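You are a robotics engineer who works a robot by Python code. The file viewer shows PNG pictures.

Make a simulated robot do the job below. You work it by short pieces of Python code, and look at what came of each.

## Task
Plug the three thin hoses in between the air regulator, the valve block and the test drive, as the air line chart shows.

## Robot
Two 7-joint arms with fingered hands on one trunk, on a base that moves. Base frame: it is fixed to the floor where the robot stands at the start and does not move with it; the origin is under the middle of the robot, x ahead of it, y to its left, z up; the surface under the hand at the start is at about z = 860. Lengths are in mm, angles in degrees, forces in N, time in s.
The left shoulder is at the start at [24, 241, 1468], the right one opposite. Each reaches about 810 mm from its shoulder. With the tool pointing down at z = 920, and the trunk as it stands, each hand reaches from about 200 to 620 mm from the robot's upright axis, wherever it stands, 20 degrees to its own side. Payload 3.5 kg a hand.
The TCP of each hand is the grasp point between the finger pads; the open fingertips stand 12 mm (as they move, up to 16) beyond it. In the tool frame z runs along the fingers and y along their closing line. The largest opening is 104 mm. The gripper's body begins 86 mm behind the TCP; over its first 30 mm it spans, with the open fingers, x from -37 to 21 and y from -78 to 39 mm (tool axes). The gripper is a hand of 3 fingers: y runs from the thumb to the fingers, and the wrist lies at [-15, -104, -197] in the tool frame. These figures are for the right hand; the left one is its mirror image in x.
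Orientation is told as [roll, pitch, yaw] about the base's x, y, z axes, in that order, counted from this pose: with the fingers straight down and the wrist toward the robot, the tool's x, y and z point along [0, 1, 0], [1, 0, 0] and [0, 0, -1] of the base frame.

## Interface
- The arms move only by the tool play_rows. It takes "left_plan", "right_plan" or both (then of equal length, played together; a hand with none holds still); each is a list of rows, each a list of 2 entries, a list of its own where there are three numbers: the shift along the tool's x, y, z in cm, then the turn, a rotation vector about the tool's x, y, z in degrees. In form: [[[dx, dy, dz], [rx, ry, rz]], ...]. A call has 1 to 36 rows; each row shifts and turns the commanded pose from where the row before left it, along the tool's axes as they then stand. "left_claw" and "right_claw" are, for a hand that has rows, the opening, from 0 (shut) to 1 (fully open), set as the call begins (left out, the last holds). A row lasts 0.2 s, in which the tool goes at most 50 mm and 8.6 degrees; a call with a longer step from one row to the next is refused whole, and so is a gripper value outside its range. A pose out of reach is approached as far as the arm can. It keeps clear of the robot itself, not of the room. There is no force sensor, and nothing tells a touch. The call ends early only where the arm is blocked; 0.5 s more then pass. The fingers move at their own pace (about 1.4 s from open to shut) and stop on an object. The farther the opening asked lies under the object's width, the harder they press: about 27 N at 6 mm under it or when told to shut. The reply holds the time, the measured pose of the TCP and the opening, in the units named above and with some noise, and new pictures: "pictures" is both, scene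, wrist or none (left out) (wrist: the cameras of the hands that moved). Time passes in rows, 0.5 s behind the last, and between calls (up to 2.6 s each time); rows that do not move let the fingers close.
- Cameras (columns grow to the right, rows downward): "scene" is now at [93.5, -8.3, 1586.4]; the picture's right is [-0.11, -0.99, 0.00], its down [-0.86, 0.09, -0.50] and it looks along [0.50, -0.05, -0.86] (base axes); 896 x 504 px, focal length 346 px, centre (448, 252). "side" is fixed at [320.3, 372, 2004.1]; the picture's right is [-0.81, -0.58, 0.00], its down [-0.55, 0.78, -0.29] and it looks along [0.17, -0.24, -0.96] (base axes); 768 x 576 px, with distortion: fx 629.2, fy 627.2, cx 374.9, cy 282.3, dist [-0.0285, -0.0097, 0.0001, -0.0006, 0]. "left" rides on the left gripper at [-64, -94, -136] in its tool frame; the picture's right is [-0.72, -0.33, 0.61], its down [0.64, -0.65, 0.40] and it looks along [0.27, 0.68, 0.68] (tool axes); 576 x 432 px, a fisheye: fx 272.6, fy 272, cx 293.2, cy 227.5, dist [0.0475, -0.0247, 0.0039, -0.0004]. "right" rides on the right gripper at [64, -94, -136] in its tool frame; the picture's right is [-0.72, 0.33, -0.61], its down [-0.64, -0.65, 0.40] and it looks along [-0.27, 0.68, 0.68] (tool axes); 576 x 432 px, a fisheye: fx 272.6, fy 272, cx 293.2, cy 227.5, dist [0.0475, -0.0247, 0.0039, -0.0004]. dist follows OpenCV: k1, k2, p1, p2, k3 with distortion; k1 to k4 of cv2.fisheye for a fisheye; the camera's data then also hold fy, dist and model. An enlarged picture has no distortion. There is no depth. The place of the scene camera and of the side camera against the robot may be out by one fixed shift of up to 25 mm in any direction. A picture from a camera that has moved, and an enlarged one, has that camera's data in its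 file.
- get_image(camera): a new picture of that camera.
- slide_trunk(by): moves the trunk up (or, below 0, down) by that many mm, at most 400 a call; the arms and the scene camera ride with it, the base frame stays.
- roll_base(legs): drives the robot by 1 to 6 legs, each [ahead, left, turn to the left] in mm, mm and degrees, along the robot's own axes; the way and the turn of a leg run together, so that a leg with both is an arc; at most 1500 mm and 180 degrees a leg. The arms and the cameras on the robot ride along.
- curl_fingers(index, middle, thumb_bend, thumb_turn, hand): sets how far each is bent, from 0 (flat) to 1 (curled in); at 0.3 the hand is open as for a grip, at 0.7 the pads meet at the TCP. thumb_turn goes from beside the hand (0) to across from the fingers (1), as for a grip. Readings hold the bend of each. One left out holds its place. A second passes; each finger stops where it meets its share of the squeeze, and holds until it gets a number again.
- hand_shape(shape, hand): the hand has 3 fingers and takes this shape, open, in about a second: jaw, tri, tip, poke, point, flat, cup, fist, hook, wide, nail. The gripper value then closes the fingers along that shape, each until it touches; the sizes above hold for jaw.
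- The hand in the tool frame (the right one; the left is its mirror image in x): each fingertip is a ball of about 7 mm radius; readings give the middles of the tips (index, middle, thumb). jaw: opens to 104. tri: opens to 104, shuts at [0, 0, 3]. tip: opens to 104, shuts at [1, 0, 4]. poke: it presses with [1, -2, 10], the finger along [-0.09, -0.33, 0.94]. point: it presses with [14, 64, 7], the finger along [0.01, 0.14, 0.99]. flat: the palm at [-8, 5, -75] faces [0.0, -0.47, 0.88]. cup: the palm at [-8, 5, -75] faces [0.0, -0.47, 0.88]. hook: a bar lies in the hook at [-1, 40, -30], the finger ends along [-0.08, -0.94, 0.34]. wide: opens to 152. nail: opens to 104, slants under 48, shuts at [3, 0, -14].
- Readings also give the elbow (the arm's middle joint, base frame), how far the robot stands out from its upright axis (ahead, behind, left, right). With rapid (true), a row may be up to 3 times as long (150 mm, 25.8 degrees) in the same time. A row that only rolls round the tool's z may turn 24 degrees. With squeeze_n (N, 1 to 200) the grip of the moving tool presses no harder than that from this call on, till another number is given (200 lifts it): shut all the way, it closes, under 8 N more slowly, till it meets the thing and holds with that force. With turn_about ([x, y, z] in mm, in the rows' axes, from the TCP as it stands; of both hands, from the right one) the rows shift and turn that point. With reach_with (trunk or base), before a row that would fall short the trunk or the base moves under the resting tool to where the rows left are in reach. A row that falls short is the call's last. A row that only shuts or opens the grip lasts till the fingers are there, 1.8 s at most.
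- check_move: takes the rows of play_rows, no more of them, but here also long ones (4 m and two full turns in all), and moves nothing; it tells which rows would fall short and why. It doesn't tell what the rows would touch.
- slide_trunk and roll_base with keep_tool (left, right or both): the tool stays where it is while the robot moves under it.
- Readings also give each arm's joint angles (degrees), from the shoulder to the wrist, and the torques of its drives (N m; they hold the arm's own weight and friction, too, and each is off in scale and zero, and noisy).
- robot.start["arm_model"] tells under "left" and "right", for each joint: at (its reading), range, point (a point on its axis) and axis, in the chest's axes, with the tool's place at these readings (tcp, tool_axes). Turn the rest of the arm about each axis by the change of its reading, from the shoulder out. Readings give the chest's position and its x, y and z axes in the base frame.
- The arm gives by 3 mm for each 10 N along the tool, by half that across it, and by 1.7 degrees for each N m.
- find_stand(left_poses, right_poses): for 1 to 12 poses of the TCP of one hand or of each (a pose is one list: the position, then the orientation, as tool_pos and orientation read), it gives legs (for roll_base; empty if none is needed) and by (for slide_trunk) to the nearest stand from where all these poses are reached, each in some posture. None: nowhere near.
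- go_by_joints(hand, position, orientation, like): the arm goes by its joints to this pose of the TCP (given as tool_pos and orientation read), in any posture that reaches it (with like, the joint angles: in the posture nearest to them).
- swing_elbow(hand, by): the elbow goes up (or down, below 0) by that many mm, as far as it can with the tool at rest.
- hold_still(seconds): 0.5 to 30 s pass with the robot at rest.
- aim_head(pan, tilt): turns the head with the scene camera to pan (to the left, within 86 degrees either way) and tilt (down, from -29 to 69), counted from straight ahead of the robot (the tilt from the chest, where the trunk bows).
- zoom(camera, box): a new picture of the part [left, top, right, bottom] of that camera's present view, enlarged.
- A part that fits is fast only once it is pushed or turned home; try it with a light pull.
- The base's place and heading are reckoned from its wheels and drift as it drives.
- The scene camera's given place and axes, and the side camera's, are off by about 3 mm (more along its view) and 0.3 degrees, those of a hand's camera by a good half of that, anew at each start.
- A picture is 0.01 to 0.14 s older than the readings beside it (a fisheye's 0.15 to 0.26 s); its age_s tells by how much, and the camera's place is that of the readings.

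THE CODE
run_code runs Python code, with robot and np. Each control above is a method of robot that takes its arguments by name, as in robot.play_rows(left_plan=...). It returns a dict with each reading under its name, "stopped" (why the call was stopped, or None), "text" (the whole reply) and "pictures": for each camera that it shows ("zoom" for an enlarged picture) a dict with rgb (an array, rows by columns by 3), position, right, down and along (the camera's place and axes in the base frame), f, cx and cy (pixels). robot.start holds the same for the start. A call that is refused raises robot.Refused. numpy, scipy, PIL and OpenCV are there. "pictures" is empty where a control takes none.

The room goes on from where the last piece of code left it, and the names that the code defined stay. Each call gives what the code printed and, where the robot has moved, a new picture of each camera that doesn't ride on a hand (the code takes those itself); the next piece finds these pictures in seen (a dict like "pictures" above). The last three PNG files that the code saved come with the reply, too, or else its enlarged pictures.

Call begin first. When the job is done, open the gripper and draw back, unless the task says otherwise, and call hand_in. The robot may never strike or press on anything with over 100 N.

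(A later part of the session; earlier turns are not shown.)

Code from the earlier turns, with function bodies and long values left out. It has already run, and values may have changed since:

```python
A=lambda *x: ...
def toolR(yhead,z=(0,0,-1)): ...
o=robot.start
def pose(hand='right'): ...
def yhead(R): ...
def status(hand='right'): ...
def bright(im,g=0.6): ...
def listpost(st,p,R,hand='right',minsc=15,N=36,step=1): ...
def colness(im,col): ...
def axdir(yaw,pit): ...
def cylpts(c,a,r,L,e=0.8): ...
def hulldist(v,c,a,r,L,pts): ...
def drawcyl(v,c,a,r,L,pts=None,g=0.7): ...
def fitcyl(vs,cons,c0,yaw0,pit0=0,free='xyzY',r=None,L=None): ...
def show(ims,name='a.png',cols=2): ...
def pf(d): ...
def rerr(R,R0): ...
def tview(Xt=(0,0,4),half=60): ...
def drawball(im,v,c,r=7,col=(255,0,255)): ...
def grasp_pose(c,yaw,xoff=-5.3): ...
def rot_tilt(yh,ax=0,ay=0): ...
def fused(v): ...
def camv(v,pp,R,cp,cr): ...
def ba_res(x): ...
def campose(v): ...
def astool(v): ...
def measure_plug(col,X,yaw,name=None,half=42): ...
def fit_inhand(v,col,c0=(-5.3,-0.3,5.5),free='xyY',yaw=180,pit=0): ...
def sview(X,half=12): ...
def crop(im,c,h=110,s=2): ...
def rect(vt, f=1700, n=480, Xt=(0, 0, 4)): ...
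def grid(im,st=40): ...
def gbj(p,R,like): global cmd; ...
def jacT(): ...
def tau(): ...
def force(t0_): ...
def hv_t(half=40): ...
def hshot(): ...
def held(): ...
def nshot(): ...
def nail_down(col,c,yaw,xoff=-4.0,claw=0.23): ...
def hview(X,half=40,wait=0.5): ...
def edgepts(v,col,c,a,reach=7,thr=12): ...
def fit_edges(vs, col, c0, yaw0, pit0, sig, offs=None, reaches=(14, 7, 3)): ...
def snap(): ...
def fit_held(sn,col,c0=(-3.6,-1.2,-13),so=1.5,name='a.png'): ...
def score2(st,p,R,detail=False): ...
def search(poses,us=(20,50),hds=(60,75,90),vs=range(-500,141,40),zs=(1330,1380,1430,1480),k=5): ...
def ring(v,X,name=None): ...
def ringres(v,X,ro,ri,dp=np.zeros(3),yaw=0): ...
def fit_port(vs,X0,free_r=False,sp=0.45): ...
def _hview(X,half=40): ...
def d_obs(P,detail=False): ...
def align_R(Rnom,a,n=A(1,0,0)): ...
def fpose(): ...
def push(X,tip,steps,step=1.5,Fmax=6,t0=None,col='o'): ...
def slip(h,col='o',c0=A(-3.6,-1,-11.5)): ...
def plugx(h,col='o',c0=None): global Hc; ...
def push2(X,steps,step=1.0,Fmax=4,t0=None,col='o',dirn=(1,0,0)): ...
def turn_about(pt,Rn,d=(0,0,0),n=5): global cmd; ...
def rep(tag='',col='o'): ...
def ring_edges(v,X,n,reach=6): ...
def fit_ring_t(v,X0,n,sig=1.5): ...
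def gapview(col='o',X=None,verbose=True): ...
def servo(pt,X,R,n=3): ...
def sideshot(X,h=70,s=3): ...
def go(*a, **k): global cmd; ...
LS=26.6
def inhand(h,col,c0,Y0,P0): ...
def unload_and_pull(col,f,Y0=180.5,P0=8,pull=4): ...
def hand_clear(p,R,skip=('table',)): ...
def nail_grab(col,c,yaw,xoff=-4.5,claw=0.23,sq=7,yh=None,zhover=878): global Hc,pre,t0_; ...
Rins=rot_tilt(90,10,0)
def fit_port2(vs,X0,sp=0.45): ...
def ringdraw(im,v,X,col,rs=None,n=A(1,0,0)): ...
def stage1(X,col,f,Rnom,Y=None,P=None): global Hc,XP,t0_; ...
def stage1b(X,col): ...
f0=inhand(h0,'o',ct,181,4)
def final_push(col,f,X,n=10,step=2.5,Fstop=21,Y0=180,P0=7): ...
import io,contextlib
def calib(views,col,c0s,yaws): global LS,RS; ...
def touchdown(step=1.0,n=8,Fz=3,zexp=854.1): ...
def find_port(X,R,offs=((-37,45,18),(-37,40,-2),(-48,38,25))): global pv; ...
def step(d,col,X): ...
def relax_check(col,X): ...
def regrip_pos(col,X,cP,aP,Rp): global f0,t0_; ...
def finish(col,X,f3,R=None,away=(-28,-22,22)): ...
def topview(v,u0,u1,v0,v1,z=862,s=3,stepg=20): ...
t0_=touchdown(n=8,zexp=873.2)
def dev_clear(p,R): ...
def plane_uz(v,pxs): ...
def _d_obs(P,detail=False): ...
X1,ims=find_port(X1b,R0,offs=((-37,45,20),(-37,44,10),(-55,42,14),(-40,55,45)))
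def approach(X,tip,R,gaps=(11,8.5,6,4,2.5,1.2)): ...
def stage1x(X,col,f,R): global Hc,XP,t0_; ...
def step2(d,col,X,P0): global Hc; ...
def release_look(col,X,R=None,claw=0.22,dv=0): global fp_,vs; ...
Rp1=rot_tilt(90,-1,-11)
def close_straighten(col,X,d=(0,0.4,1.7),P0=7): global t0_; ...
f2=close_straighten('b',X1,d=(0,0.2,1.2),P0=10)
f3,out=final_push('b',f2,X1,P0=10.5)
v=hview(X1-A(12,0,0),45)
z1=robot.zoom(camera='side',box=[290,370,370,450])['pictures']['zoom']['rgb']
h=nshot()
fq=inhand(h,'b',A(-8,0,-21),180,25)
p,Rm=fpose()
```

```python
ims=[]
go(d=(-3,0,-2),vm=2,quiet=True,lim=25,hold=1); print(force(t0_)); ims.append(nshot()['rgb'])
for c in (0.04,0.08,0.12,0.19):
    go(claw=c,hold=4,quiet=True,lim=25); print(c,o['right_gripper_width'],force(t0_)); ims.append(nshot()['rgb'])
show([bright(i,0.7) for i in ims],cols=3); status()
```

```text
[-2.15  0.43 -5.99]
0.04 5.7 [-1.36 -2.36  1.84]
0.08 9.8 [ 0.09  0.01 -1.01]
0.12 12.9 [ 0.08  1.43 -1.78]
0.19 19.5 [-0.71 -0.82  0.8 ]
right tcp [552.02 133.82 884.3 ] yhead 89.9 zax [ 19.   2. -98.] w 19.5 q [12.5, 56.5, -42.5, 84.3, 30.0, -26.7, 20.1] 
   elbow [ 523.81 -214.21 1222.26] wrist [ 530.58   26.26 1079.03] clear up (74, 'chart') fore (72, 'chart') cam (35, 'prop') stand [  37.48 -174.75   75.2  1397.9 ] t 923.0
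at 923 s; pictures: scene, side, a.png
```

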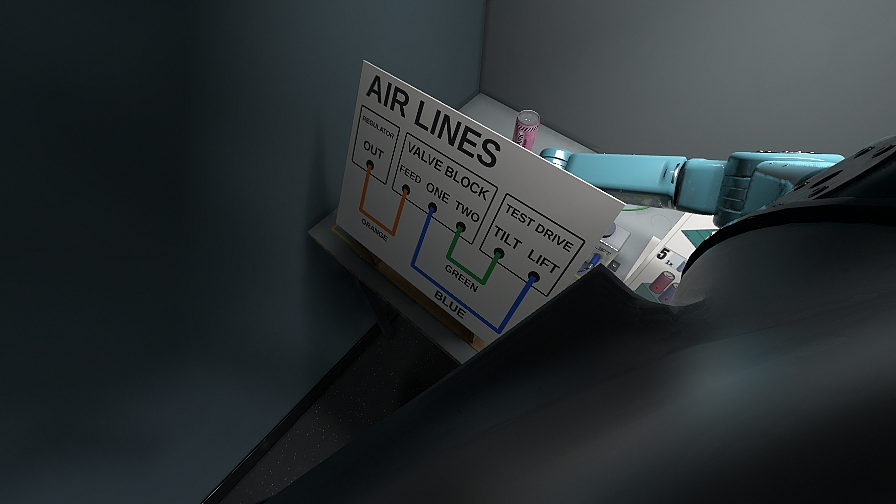

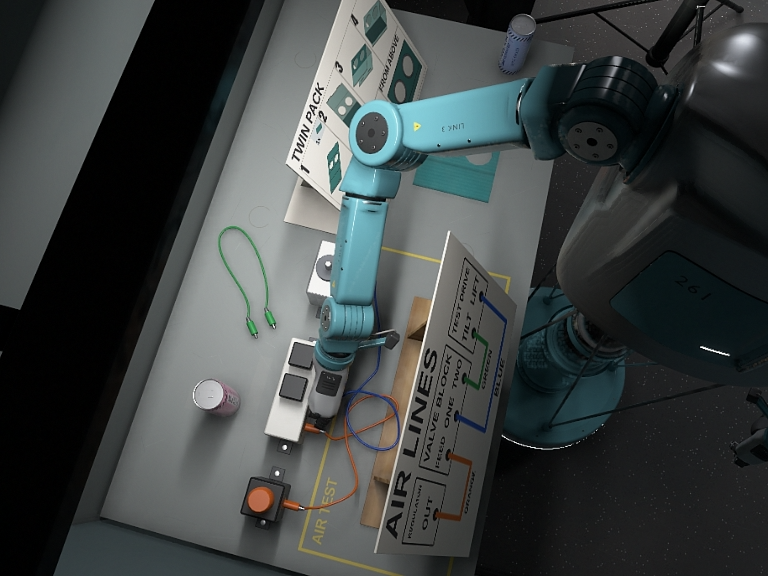

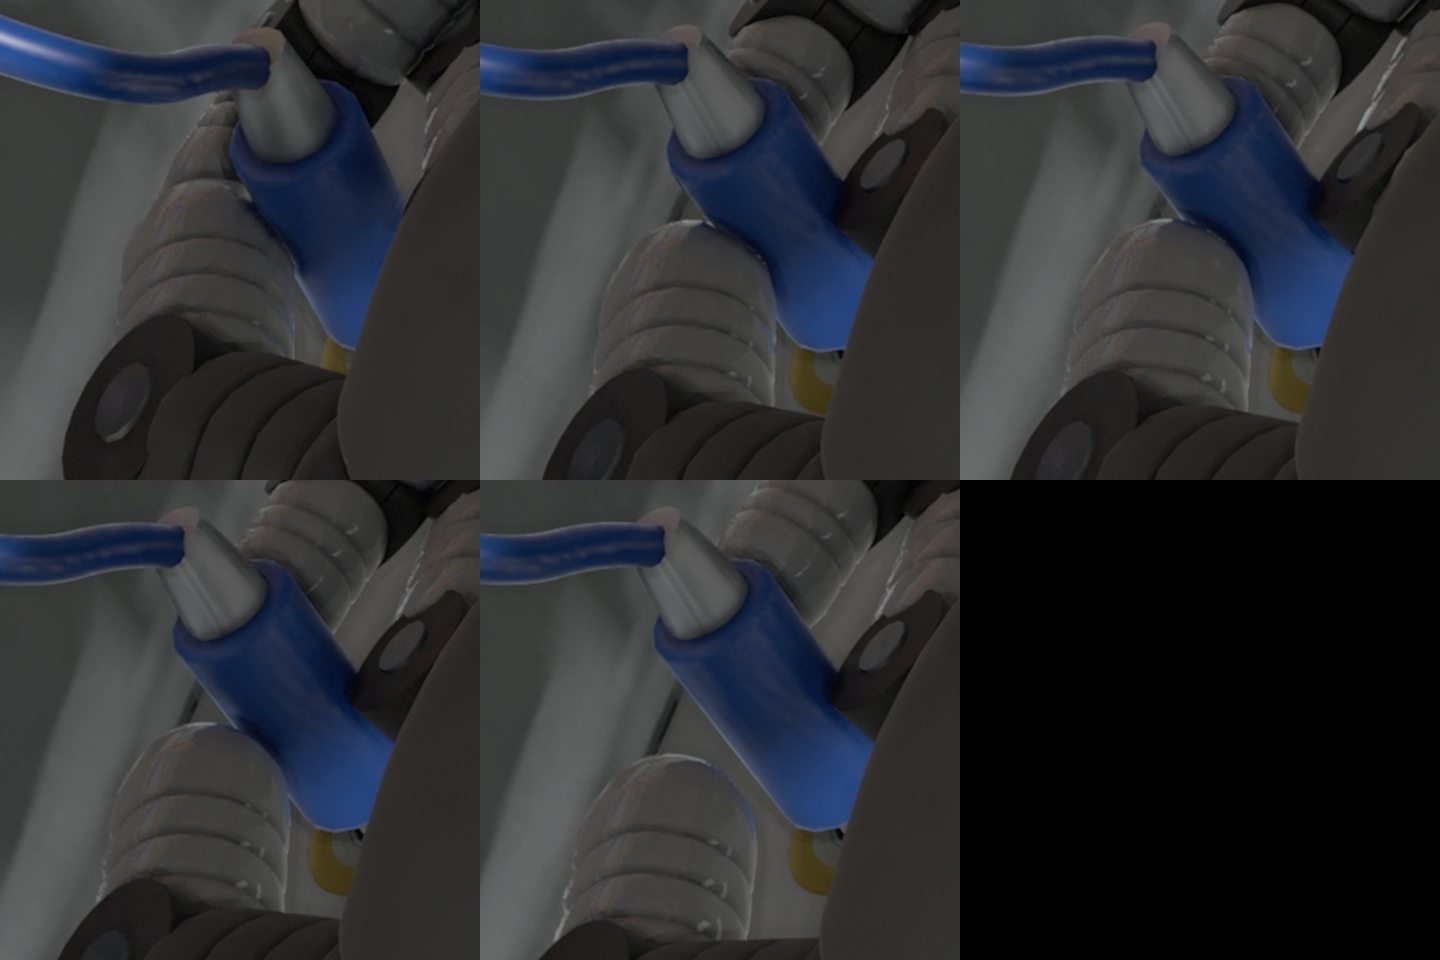

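```python
p,Rm=fpose(); h=nshot()
fq=fit_edges([dict(h)],'b',A(-1.5,0,-20),180,24,[3,1,2,2,5],reaches=(20,14,10,7,3)); print('c world',p+Rm@fq['c']-X1,'front',p+Rm@(fq['c']+fq['a']*LS/2)-X1,'tip',p+Rm@fq['tip']-X1,Rm@fq['a'])
print(o['right_fingertips'])
v=tview((-5,0,-18),50)
show([bright(fq['ims'][0],0.7),bright(v['rgb'],0.6)])
```

```text
c [ -0.09  -0.25 -18.9 ] Y 180.1 P 17.5 tip [-21.36  -0.29 -12.18] sd [0.17 0.26 0.34 0.53 0.5 ] n [223] med [0.24]
c world [-19.55  -0.29   3.03] front [-6.34 -0.3   1.48] tip [ 2.6  -0.3   0.44] [ 0.99 -0.   -0.12]
[[3.1, 17.1, -12.7], [-8.3, -3.6, -47.1], [1.9, -18.4, -15.2]]
at 924 s; pictures: scene, side, a.png
```

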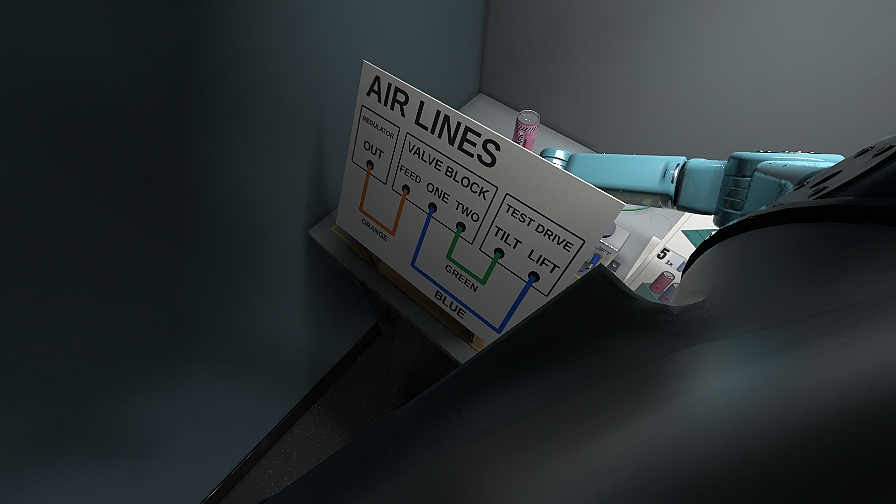

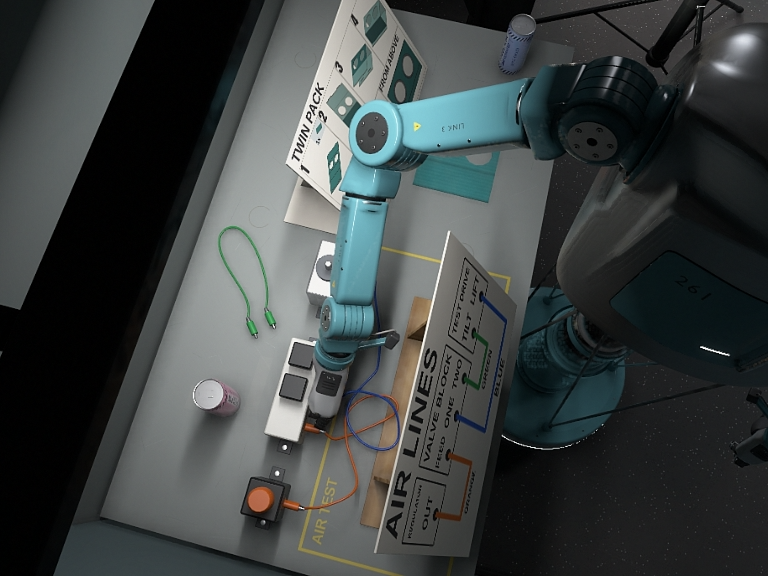

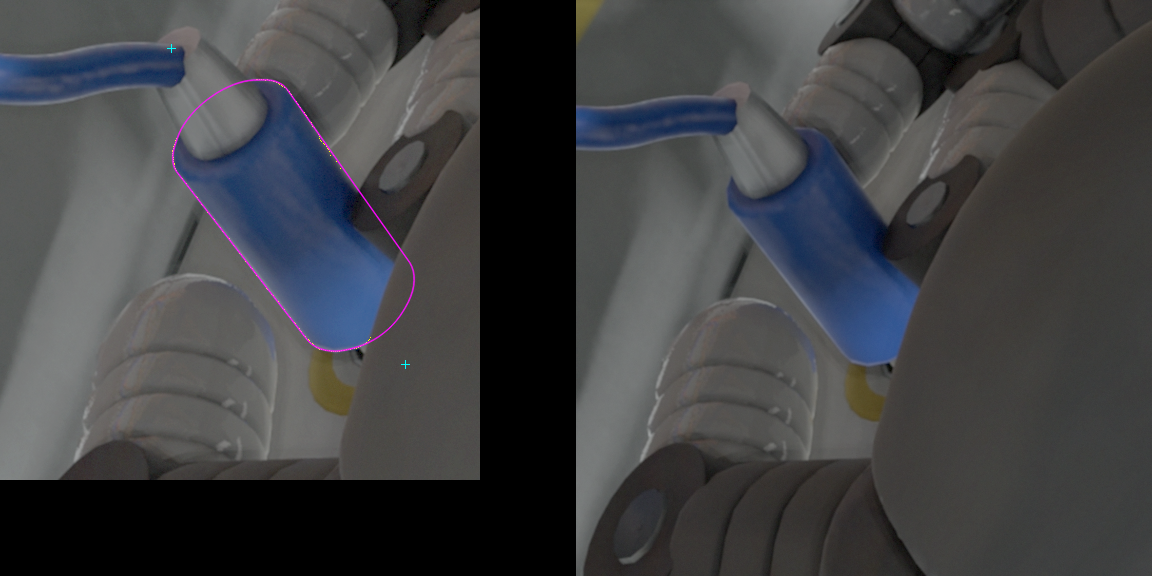

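```python
PIN2=A(3,-0.7,-13.4)
P5=fq['c']-fq['a']*8.3; W5=p+Rm@P5; print(W5-X1)
Rp1=rot_tilt(90,0,-8)
go(d=(-1,0,5),vm=2,quiet=True)
go(W5-Rp1@PIN2,Rp1,vm=2,wm=1,quiet=True,hold=1)
p,Rm=fpose(); h=nshot()
ct=PIN2+axdir(180,14)*8.3
f0=fit_edges([dict(h)],'b',ct,180,14,[3,0.8,1.5,2,4],reaches=(20,14,10,7,3)); P5=f0['c']-f0['a']*8.3
print('P5',P5,'corr',Rm@(P5-PIN2),'c world',p+Rm@f0['c']-X1,'tip',p+Rm@f0['tip']-X1,Rm@f0['a'])
show([bright(f0['ims'][0],0.7)])
```

```text
[-27.79  -0.29   4.  ]
c [ -4.18  -0.06 -10.96] Y 181.0 P 13.4 tip [-25.88  -0.45  -5.81] sd [0.17 0.23 0.3  0.55 0.63] n [228] med [0.19]
P5 [  3.89   0.08 -12.88] corr [-0.81  0.79 -0.64] c world [-18.78   1.07   2.38] tip [3.42 0.64 0.33] [ 1.   -0.02 -0.09]
at 926 s; pictures: scene, side, a.png
```

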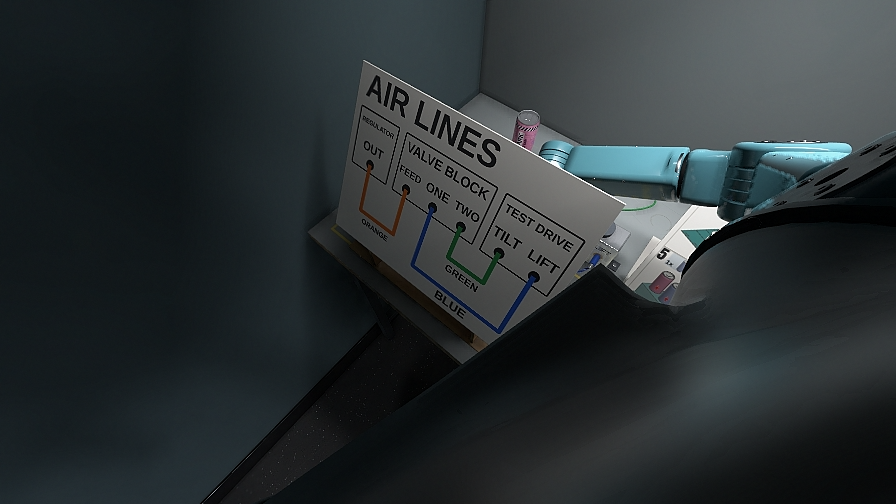

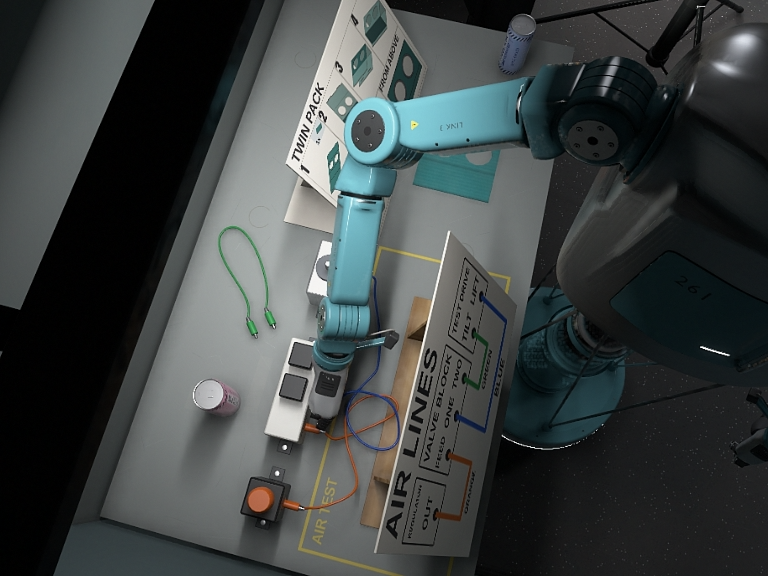

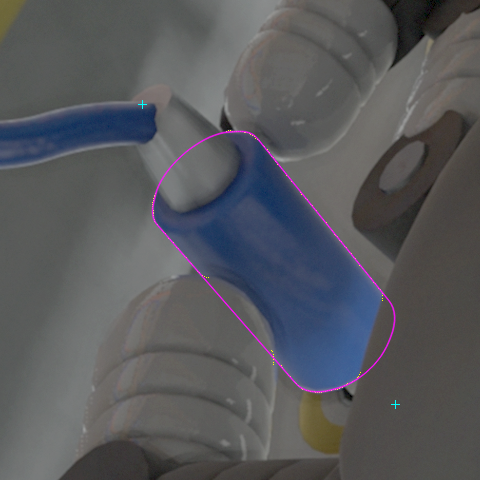

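```python
go(d=(-0.7,0,0),vm=2,quiet=True,hold=2); t0_=tau()
go(claw=0.0,squeeze_n=8,hold=6,quiet=True); print('w',o['right_gripper_width'],force(t0_))
out=[]; Hc=A(-4.9,-0.8,-11.6)
def step3(d,col,X,P0):
    global Hc
    go(d=d,vm=2,quiet=True,lim=25); p,Rm=fpose(); F=force(t0_); h=nshot()
    best=None
    for dx in (0,-1.2,1.2):
        with contextlib.redirect_stdout(io.StringIO()): f=fit_edges([dict(h)],col,Hc+A(dx,0,0),180.5,P0,[3,0.4,1.2,1,3],reaches=(14,10,7,3))
        sc=f['med'][0]
        if best is None or sc<best[0]: best=(sc,f)
    f=best[1]; Hc=A(f['c'][0],Hc[1],f['c'][2]); out.append(bright(f['ims'][0],0.7)); zp=f['c'][2]+(3-f['c'][0])*f['a'][2]/f['a'][0]
    print('tip',p+Rm@f['tip']-X,'F',F,'c',f['c'],'Y %.1f P %.1f'%(f['Y'],f['P']),'zp %.1f'%zp,'dir',np.round(np.degrees((Rm@f['a'])[1:]),1),'med',f['med'],'w',o['right_gripper_width']); return f
f=step3((0,0,0),'b',X1,13)
f=step3((1.0,0,-1.5),'b',X1,11)
f=step3((1.0,0,-1.3),'b',X1,9)
show(out,cols=3)
```

```text
w 6.8 [ 0.04  0.45 -0.52]
tip [3.51 0.08 0.27] F [ 0.16  1.29 -1.75] c [ -5.61  -0.53 -11.15] Y 179.5 P 12.0 zp -13.0 dir [ 0.4 -3.9] med [0.21] w 6.8
tip [ 3.46  0.6  -0.47] F [-1.95 -0.58  0.81] c [ -5.24  -0.76 -11.45] Y 180.6 P 10.5 zp -13.0 dir [-0.7 -2.5] med [0.22] w 6.8
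tip [4.27 0.58 0.07] F [-4.02  0.36  0.03] c [ -4.88  -0.63 -11.73] Y 180.3 P 8.7 zp -12.9 dir [-0.3 -0.6] med [0.28] w 6.8
at 932 s; pictures: scene, side, a.png
```

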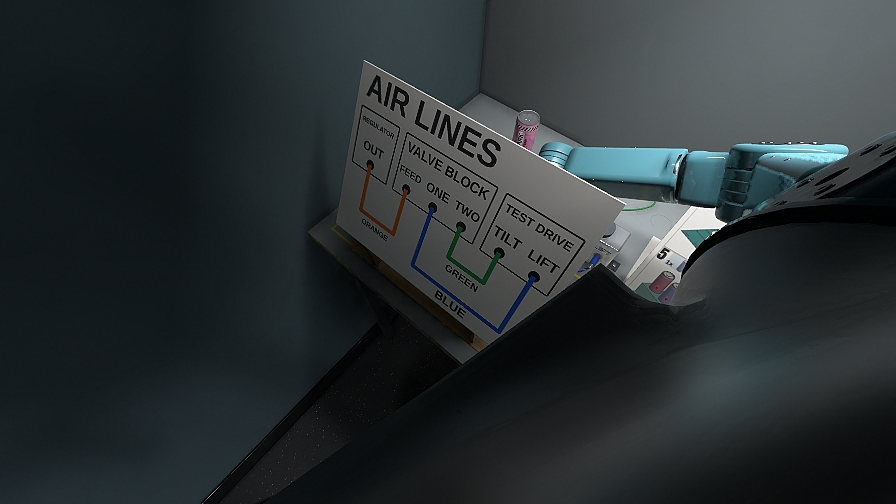

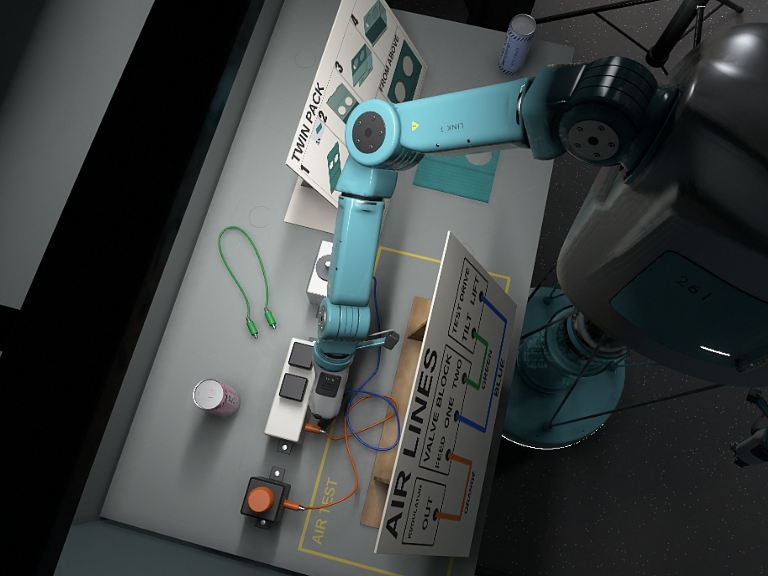

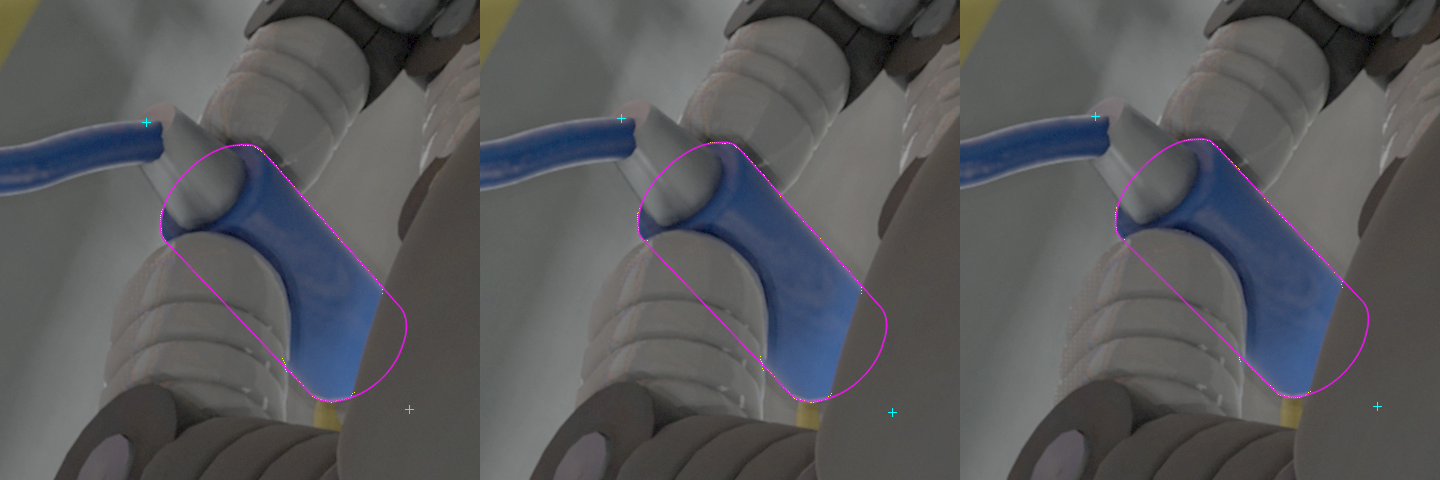

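```python
def final_push2(col,X,P0=8.5,sq=20,n=10,stepmm=2.2,Fstop=19):
    go(claw=0.0,squeeze_n=sq,hold=4,quiet=True); f=step3((0,0,0),col,X,P0); snapped=0
    for k in range(n):
        if o['right_gripper_width']<4.9: print('width low'); break
        f=step3((stepmm,0,0),col,X,P0); p,Rm=pose(); tip=(p+Rm@f['tip']-X)[0]
        if tip>8: snapped+=1
        if force(t0_)[0]<-Fstop or f['c'][0]>0.5 or snapped>=4: break
    return f
out=[]
f3=final_push2('b',X1)
show(out[::2][-5:]+[out[-1]],cols=3); status()
```

```text
tip [4.49 0.63 0.08] F [-3.21  0.98 -1.12] c [ -4.96  -0.67 -12.26] Y 180.7 P 10.4 zp -13.7 dir [-0.7 -2.3] med [0.19] w 6.5
tip [4.31 0.9  0.26] F [-6.34  1.32 -1.04] c [ -4.56  -0.78 -12.27] Y 180.9 P 11.4 zp -13.8 dir [-0.7 -3.4] med [0.19] w 6.5
tip [ 3.67  1.7  -0.29] F [-8.03  0.45 -0.24] c [ -4.27  -0.96 -12.4 ] Y 181.7 P 10.9 zp -13.8 dir [-1.5 -2.9] med [0.21] w 6.5
tip [4.84 0.32 0.07] F [-10.98   1.32  -0.27] c [ -3.93  -0.88 -12.5 ] Y 181.3 P 10.4 zp -13.8 dir [-1.1 -2.5] med [0.19] w 6.5
tip [5.   0.32 0.  ] F [-12.21   1.11  -0.02] c [ -3.62  -1.06 -12.61] Y 181.7 P 10.6 zp -13.8 dir [-1.5 -2.7] med [0.2] w 6.5
tip [ 8.43  0.21 -0.17] F [-10.65   2.98  -3.02] c [ -3.57  -1.12 -12.78] Y 181.6 P 9.9 zp -13.9 dir [-1.4 -2. ] med [0.14] w 6.6
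tip [9.24 0.51 0.05] F [-11.74   0.57  -1.24] c [ -3.82  -1.14 -12.84] Y 181.7 P 9.6 zp -14.0 dir [-1.5 -1.7] med [0.17] w 6.5
tip [ 9.34  0.71 -0.42] F [-16.9    0.73  -1.52] c [ -3.36  -1.16 -12.93] Y 181.7 P 8.7 zp -13.9 dir [-1.4 -0.9] med [0.19] w 6.5
tip [ 9.23  0.65 -0.36] F [-18.99   0.96  -2.78] c [ -3.04  -1.18 -12.87] Y 181.6 P 8.8 zp -13.8 dir [-1.3 -0.9] med [0.18] w 6.5
right tcp [554.64 135.05 887.3 ] yhead 90.3 zax [ 14.   1. -99.] w 6.5 q [16.6, 58.2, -47.0, 81.9, 40.9, -24.5, 14.0] 
   elbow [ 529.24 -206.25 1233.31] wrist [ 543.72   30.41 1084.45] clear up (74, 'chart') fore (76, 'chart') cam (46, 'prop') stand [  37.48 -174.75   75.2  1398.4 ] t 944.4
at 944 s; pictures: scene, side, a.png
```

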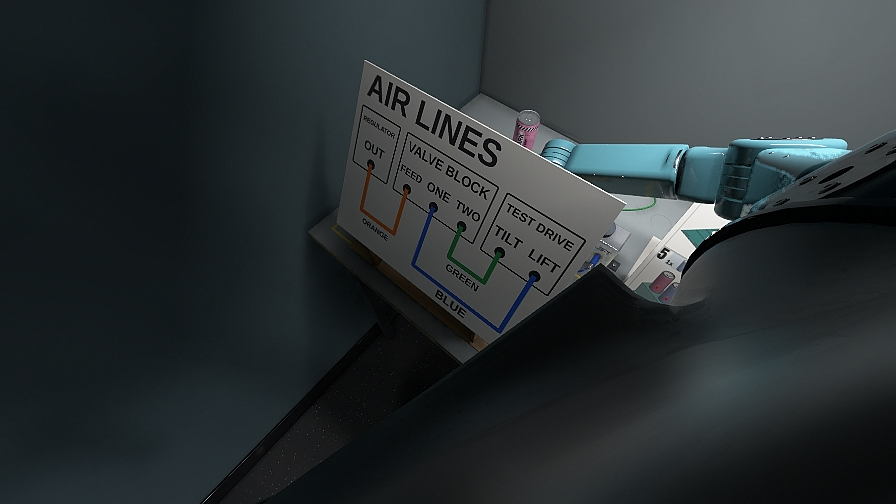

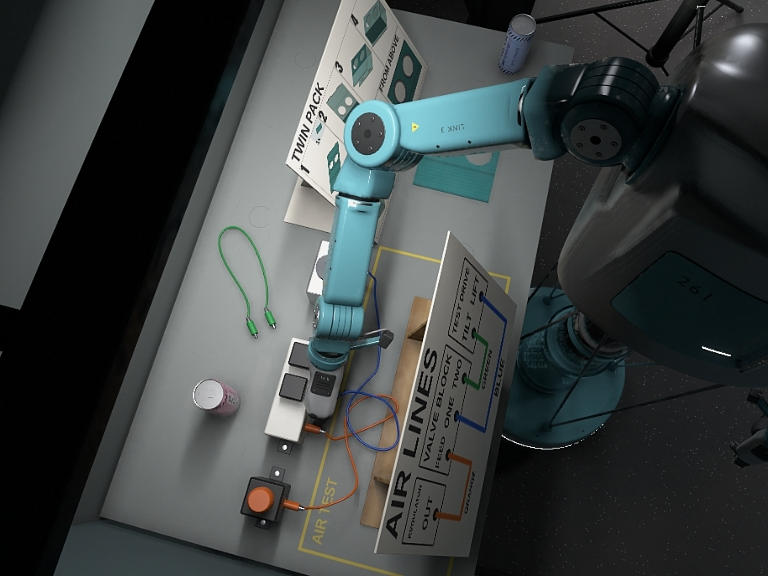

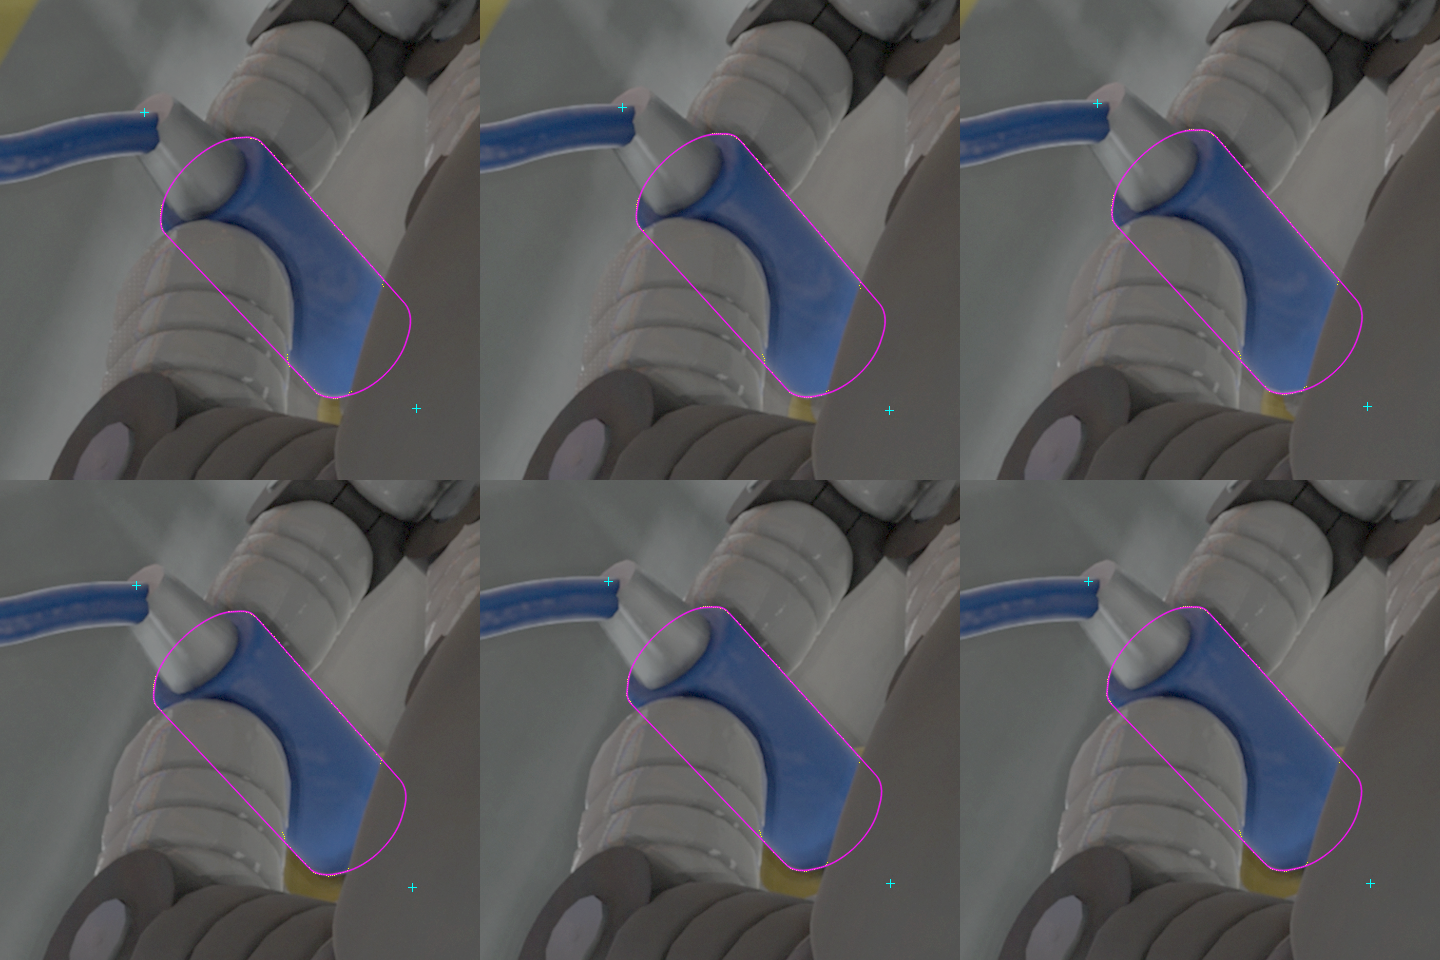

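```python
def finish(col,X,f3,R=None,away=(-28,-22,22),claw=0.22):
    R=Rins if R is None else R
    unload_and_pull(col,f3,181,8,pull=4.5)
    go(claw=claw,hold=5,quiet=True); go(d=(-3,0,8),vm=3,quiet=True); go(d=(0,0,30),vm=8,quiet=True,claw=0.22)
    go(X+A(*away),R,vm=10,wm=4,quiet=True)
    v=hview(X-A(13,0,0),40); fv=fit_edges([v],col,X-A(12.8,0,0),0,0,[2,0.5,0.5,1,1],offs=[8],reaches=(10,7,3)); print('front',fv['c']+fv['a']*LS/2-X)
    return bright(fv['ims'][0],0.7)
im=finish('b',X1,f3,rot_tilt(90,6,-2),claw=0.19)
go((540,70,985),rot_tilt(90,8,0),vm=12,quiet=True); status()
z1=robot.zoom(camera='side',box=[280,370,360,450])['pictures']['zoom']['rgb']
show([im,bright(z1,0.7)])
```

```text
pull [ 6.3   2.85 -2.19] front [ 0.57  0.03 -0.1 ]
[ 1.12  2.39 -1.03]
c [555.77 133.03 899.71] Y 2.3 P 1.0 tip [578.05 133.93 900.09] sd [0.78 0.38 0.4  0.43 0.7 ] n [301] med [0.28]
front [-0.04  0.4   0.25]
right tcp [539.42  70.68 983.1 ] yhead 90.1 zax [  0. -13. -99.] w 23.0 q [13.7, 80.4, -45.2, 104.9, 61.8, -33.0, 15.8] 
   elbow [ 570.69 -247.82 1332.89] wrist [ 556.51   -6.04 1192.43] clear up (140, 'chart') fore (93, 'chart') cam (59, 'rib') stand [  37.48 -174.75   75.2  1397.8 ] t 957.2
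at 957 s; pictures: scene, side, a.png
```

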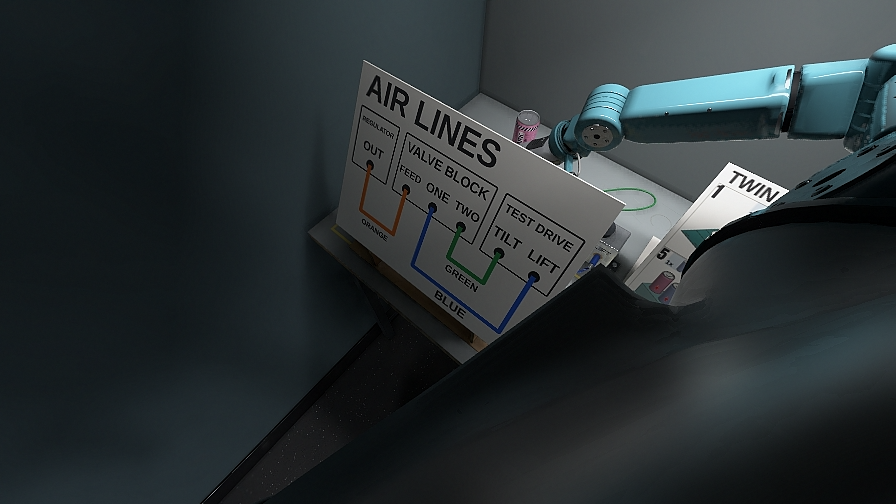

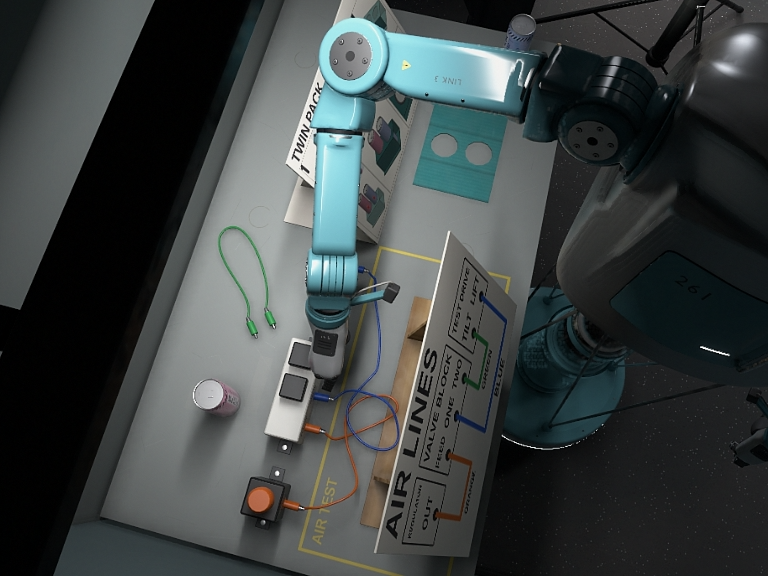

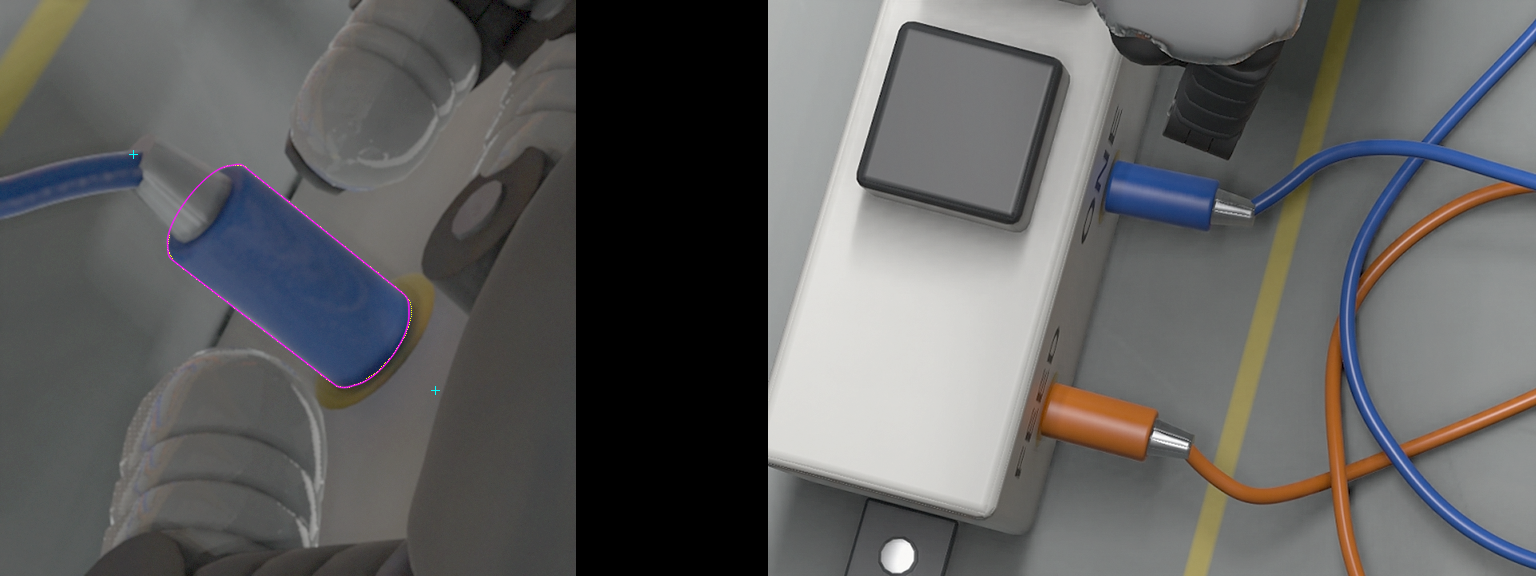

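```python
st=(37,-175,75.2,1398)
cands=[((721,36,872),rot_tilt(42,5,0)),((725,50,885),rot_tilt(0,20,0)),((715,60,885),rot_tilt(-40,22,0)),((695,70,880),rot_tilt(-80,22,0)),((695,70,876),rot_tilt(-75,12,8)),((690,70,853),toolR(100)),((690,70,853),toolR(110))]
for p,R in cands:
    print(p,round(yhead(R)),hand_clear(p,R)[:2],dev_clear(p,R)[:2]); listpost(st,p,R,step=2,minsc=25)
```

```text
(721, 36, 872) 42 (61.6, 'can') (44.4, 'btn')
   [  65.   61. -135.   56.   27.   -6.  113.] [ 555. -144. 1309.] 78 12
   [  47.   65. -101.   56.   55.  -13.   66.] [ 555. -178. 1290.] 67 46
   [ 27.  64. -65.  56.  56. -21.  47.] [ 546. -204. 1263.] 58 54
   [ 13.  58. -35.  56.  51. -29.  34.] [ 528. -221. 1233.] 54 54
   [  7.  49. -12.  56.  44. -36.  21.] [ 505. -225. 1202.] 53 54
   [  6.  40.   6.  56.  36. -42.   9.] [ 479. -217. 1175.] 58 54
   [  9.  32.  23.  56.  27. -47.  -2.] [ 453. -198. 1154.] 43 54
   [  65.   61. -135.   56. -153.    6.  -67.] [ 555. -144. 1309.] 78 11
   [  47.   65. -101.   56. -125.   13. -114.] [ 555. -178. 1290.] 67 39
   [  27.   64.  -65.   56. -124.   21. -133.] [ 546. -204. 1263.] 58 39
   [  13.   58.  -35.   56. -129.   29. -146.] [ 528. -221. 1233.] 54 26
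   [   7.   49.  -12.   56. -136.   36. -159.] [ 505. -225. 1202.] 53 13
(725, 50, 885) 0 (37.6, 'can') (53.9, 'valve')
   [  65.   50. -135.   35.  122.  -33.   61.] [ 532.  -97. 1292.] 66 12
   [  57.   53. -110.   35.  100.  -39.   65.] [ 534. -114. 1281.] 63 33
   [ 48.  54. -83.  35.  81. -45.  65.] [ 532. -129. 1265.] 57 33
   [ 39.  52. -57.  35.  63. -51.  62.] [ 525. -138. 1247.] 47 33
   [ 32.  48. -33.  35.  47. -56.  58.] [ 514. -140. 1229.] 34 33
   [  62.   52. -123.   35.  -70.   36. -117.] [ 534. -106. 1287.] 65 24
   [  53.   54.  -97.   35.  -90.   42. -115.] [ 534. -122. 1273.] 60 33
   [  43.   53.  -70.   35. -108.   48. -116.] [ 529. -134. 1256.] 52 33
   [  35.   50.  -44.   35. -125.   54. -120.] [ 520. -140. 1238.] 41 33
   [  30.   45.  -22.   35. -141.   59. -125.] [ 508. -139. 1221.] 27 23
(715, 60, 885) -40 (29.9, 'can') (50.2, 'valve')
   [  61.   46. -123.   26.  115.  -50.   98.] [ 515.  -83. 1272.] 44 24
   [ 55.  47. -99.  26.  95. -55. 100.] [ 516.  -93. 1264.] 39 24
   [ 48.  47. -75.  26.  76. -59.  99.] [ 514. -100. 1253.] 32 24
   [  61.   46. -123.   26.  -65.   50.  -82.] [ 515.  -83. 1272.] 44 24
   [ 55.  47. -99.  26. -85.  55. -80.] [ 516.  -93. 1264.] 39 24
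   [  48.   47.  -75.   26. -104.   59.  -81.] [ 514. -100. 1253.] 32 24
(695, 70, 880) -80 (32.2, 'can') (39.9, 'valve')
  none
(695, 70, 876) -75 (17.3, 'can') (22.7, 'valve')
  none
(690, 70, 853) 100 (19.2, 'can') (22.8, 'disc')
  none
(690, 70, 853) 110 (21.1, 'can') (24.5, 'valve')
  none
at 957 s; pictures: none, as the robot has not moved
```

```python
for tgt in [(690,70),(680,50)]:
    P_=[((721,36,872),rot_tilt(42,5,0)),((715,55,885),rot_tilt(-20,18,0)),((tgt[0],tgt[1],878),rot_tilt(-80,18,0)),((tgt[0],tgt[1],853),toolR(100))]
    print(tgt); search(P_,us=(36,),hds=(60,75),vs=range(-140,61,40),zs=(1350,1380,1410),k=4)
```

```text
(690, 70)
39 (36, -140, 75, 1350)
      (array([ 28.,  77., -71.,  73.,  51., -21.,  61.]), array([ 565., -208., 1271.]), 53, 70)
      (array([  72.,   66., -119.,   63.,   82.,  -48.,  104.]), array([ 565., -124., 1291.]), 62, 28)
      (array([  74.,   54., -129.,   50.,  108.,  -62.,  149.]), array([ 545.,  -67., 1280.]), 42, 18)
      (array([ 30.,  64., -66.,  42., 149., -40., -92.]), array([ 547., -166., 1220.]), 39, 15)
30 (36, -100, 75, 1350)
      (array([-14.,  75., -23.,  77.,  50., -24.,  50.]), array([ 554., -214., 1259.]), 53, 52)
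      (array([  70.,   73., -117.,   70.,   76.,  -47.,  106.]), array([ 571., -120., 1299.]), 58, 30)
      (array([  77.,   62., -131.,   60.,  103.,  -59.,  153.]), array([ 560.,  -61., 1295.]), 52, 16)
      (array([ 15.,  68., -51.,  49., 147., -39., -93.]), array([ 549., -162., 1225.]), 30, 17)
26 (36, -20, 75, 1410)
      (array([-28.,  60.,  -4.,  67.,  60., -18.,  21.]), array([ 514., -176., 1264.]), 51, 38)
      (array([ 40.,  75., -96.,  66.,  72., -36., 106.]), array([ 565.,  -75., 1328.]), 86, 51)
      (array([  61.,   66., -124.,   60.,  101.,  -48.,  151.]), array([ 561.,  -18., 1325.]), 53, 21)
      (array([   7.,   57.,  -41.,   28.,  152.,  -50., -112.]), array([ 521.,  -84., 1236.]), 26, 12)
26 (36, -100, 75, 1380)
      (array([-11.,  68., -23.,  70.,  51., -24.,  41.]), array([ 540., -211., 1253.]), 57, 55)
      (array([  68.,   68., -123.,   63.,   82.,  -41.,  106.]), array([ 566.,  -97., 1314.]), 77, 24)
      (array([  67.,   58., -123.,   53.,  104.,  -58.,  150.]), array([ 550.,  -53., 1296.]), 53, 22)
      (array([  21.,   61.,  -57.,   37.,  151.,  -43., -100.]), array([ 536., -137., 1229.]), 26, 13)
(680, 50)
41 (36, -140, 75, 1380)
      (array([ 15.,  70., -55.,  66.,  52., -22.,  51.]), array([ 553., -207., 1265.]), 56, 64)
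      (array([  69.,   61., -124.,   55.,   88.,  -42.,  102.]), array([ 556., -103., 1304.]), 71, 23)
      (array([  68.,   55., -125.,   52.,  105.,  -58.,  151.]), array([ 545.,  -78., 1295.]), 60, 21)
      (array([ 19.,  60., -50.,  40., 141., -41., -94.]), array([ 533., -176., 1224.]), 41, 23)
41 (36, -100, 75, 1380)
      (array([-11.,  68., -23.,  70.,  51., -24.,  41.]), array([ 540., -211., 1253.]), 57, 55)
      (array([  68.,   68., -123.,   63.,   82.,  -41.,  106.]), array([ 566.,  -97., 1314.]), 77, 24)
      (array([  69.,   63., -125.,   61.,  100.,  -56.,  155.]), array([ 559.,  -72., 1307.]), 65, 17)
      (array([ 10.,  64., -46.,  45., 148., -40., -99.]), array([ 539., -167., 1236.]), 41, 16)
34 (36, -100, 60, 1350)
      (array([ 55.,  62., -94.,  64.,  62., -23.,  43.]), array([ 541., -213., 1252.]), 56, 53)
      (array([  75.,   46., -124.,   50.,   89.,  -48.,   95.]), array([ 536., -119., 1277.]), 45, 23)
      (array([  77.,   39., -133.,   46.,  109.,  -63.,  146.]), array([ 523.,  -85., 1274.]), 34, 14)
      (array([ 50.,  52., -89.,  36., 151., -43., -94.]), array([ 524., -174., 1216.]), 40, 13)
33 (36, -100, 75, 1350)
      (array([-14.,  75., -23.,  77.,  50., -24.,  50.]), array([ 554., -214., 1259.]), 53, 52)
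      (array([  70.,   73., -117.,   70.,   76.,  -47.,  106.]), array([ 571., -120., 1299.]), 58, 30)
      (array([  71.,   68., -119.,   68.,   93.,  -61.,  157.]), array([ 567.,  -94., 1293.]), 52, 15)
      (array([  3.,  70., -39.,  56., 144., -37., -92.]), array([ 548., -187., 1230.]), 33, 20)
at 957 s; pictures: none, as the robot has not moved
```

```python
for st in [(36,-100,75,1380),(36,-40,75,1380),(36,20,75,1380)]:
    print(st)
    for p,R in [((721,36,872),rot_tilt(42,3,0)),((722,45,895),rot_tilt(90,22,0)),((725,55,895),rot_tilt(135,28,0)),((728,62,885),rot_tilt(175,28,0)),((728,62,877),rot_tilt(180,20,0)),((728,62,853),toolR(0))]:
        print('  ',p,round(yhead(R)),hand_clear(p,R)[:2],dev_clear(p,R)[:2],score2(st,p,R))
```

```text
(36, -100, 75, 1380)
   (721, 36, 872) 42 (63.2, 'can') (43.2, 'btn') (np.float64(53.70296411012767), (array([-13.,  67., -20.,  71.,  45., -23.,  46.]), array([ 538., -216., 1252.]), 54, 53))
   (722, 45, 895) 90 (26.5, 'can') (69.2, 'valve') (np.float64(66.01650451780128), (array([  58.,   67., -112.,   45.,  141.,  -38.,  -62.]), array([ 562., -102., 1296.]), 66, 23))
   (725, 55, 895) 135 (22.7, 'can') (27.4, 'valve') (np.float64(52.72375318368607), (array([  60.,   59., -115.,   35.,  139.,  -52., -102.]), array([ 549.,  -63., 1282.]), 53, 25))
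   (728, 62, 885) 175 (39.8, 'can') (16.1, 'valve') (np.float64(45.77457923641788), (array([  62.,   55., -123.,   31.,  144.,  -56., -141.]), array([ 540.,  -47., 1274.]), 46, 20))
   (728, 62, 877) 180 (38.3, 'can') (23.4, 'valve') (-99, None)
   (728, 62, 853) 0 (36.1, 'can') (12.4, 'btn') (np.float64(57.48790626610456), (array([  63.,   62., -128.,   66.,   40.,  -38.,  132.]), array([ 556.,  -79., 1291.]), 60, 19))
(36, -40, 75, 1380)
   (721, 36, 872) 42 (63.2, 'can') (43.2, 'btn') (np.float64(47.658459939802825), (array([-34.,  63.,   1.,  75.,  50., -20.,  35.]), array([ 521., -202., 1253.]), 48, 32))
   (722, 45, 895) 90 (26.5, 'can') (69.2, 'valve') (np.float64(73.77912981996542), (array([  47.,   76., -100.,   54.,  138.,  -35.,  -64.]), array([ 568.,  -91., 1309.]), 74, 26))
   (725, 55, 895) 135 (22.7, 'can') (27.4, 'valve') (np.float64(70.27986134306968), (array([  57.,   71., -110.,   49.,  134.,  -46., -101.]), array([ 565.,  -57., 1303.]), 70, 30))
   (728, 62, 885) 175 (39.8, 'can') (16.1, 'valve') (np.float64(68.5901750563134), (array([  63.,   67., -123.,   48.,  139.,  -49., -140.]), array([ 563.,  -38., 1302.]), 69, 24))
   (728, 62, 877) 180 (38.3, 'can') (23.4, 'valve') (-99, None)
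   (728, 62, 853) 0 (36.1, 'can') (12.4, 'btn') (np.float64(66.85796049315151), (array([  54.,   71., -118.,   74.,   29.,  -39.,  136.]), array([ 565.,  -70., 1298.]), 67, 29))
(36, 20, 75, 1380)
   (721, 36, 872) 42 (63.2, 'can') (43.2, 'btn') (np.float64(35.84901644243914), (array([-48.,  62.,  11.,  76.,  60., -14.,  25.]), array([ 511., -174., 1267.]), 38, 18))
   (722, 45, 895) 90 (26.5, 'can') (69.2, 'valve') (np.float64(76.56090825334508), (array([ 10.,  82., -62.,  58., 137., -35., -70.]), array([ 565.,  -75., 1315.]), 77, 27))
   (725, 55, 895) 135 (22.7, 'can') (27.4, 'valve') (np.float64(75.90408051631204), (array([  41.,   79.,  -94.,   56.,  130.,  -44., -104.]), array([ 568.,  -45., 1313.]), 76, 34))
   (728, 62, 885) 175 (39.8, 'can') (16.1, 'valve') (np.float64(73.73700396137701), (array([  56.,   76., -116.,   56.,  134.,  -46., -142.]), array([ 569.,  -25., 1314.]), 74, 30))
   (728, 62, 877) 180 (38.3, 'can') (23.4, 'valve') (np.float64(46.808512215621676), (array([  40.,   68.,  -93.,   35.,  135.,  -63., -156.]), array([ 556.,   -8., 1271.]), 48, 16))
   (728, 62, 853) 0 (36.1, 'can') (12.4, 'btn') (np.float64(73.90713267037049), (array([  47.,   78., -117.,   78.,   19.,  -36.,  145.]), array([ 567.,  -43., 1309.]), 74, 27))
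at 957 s; pictures: none, as the robot has not moved
```

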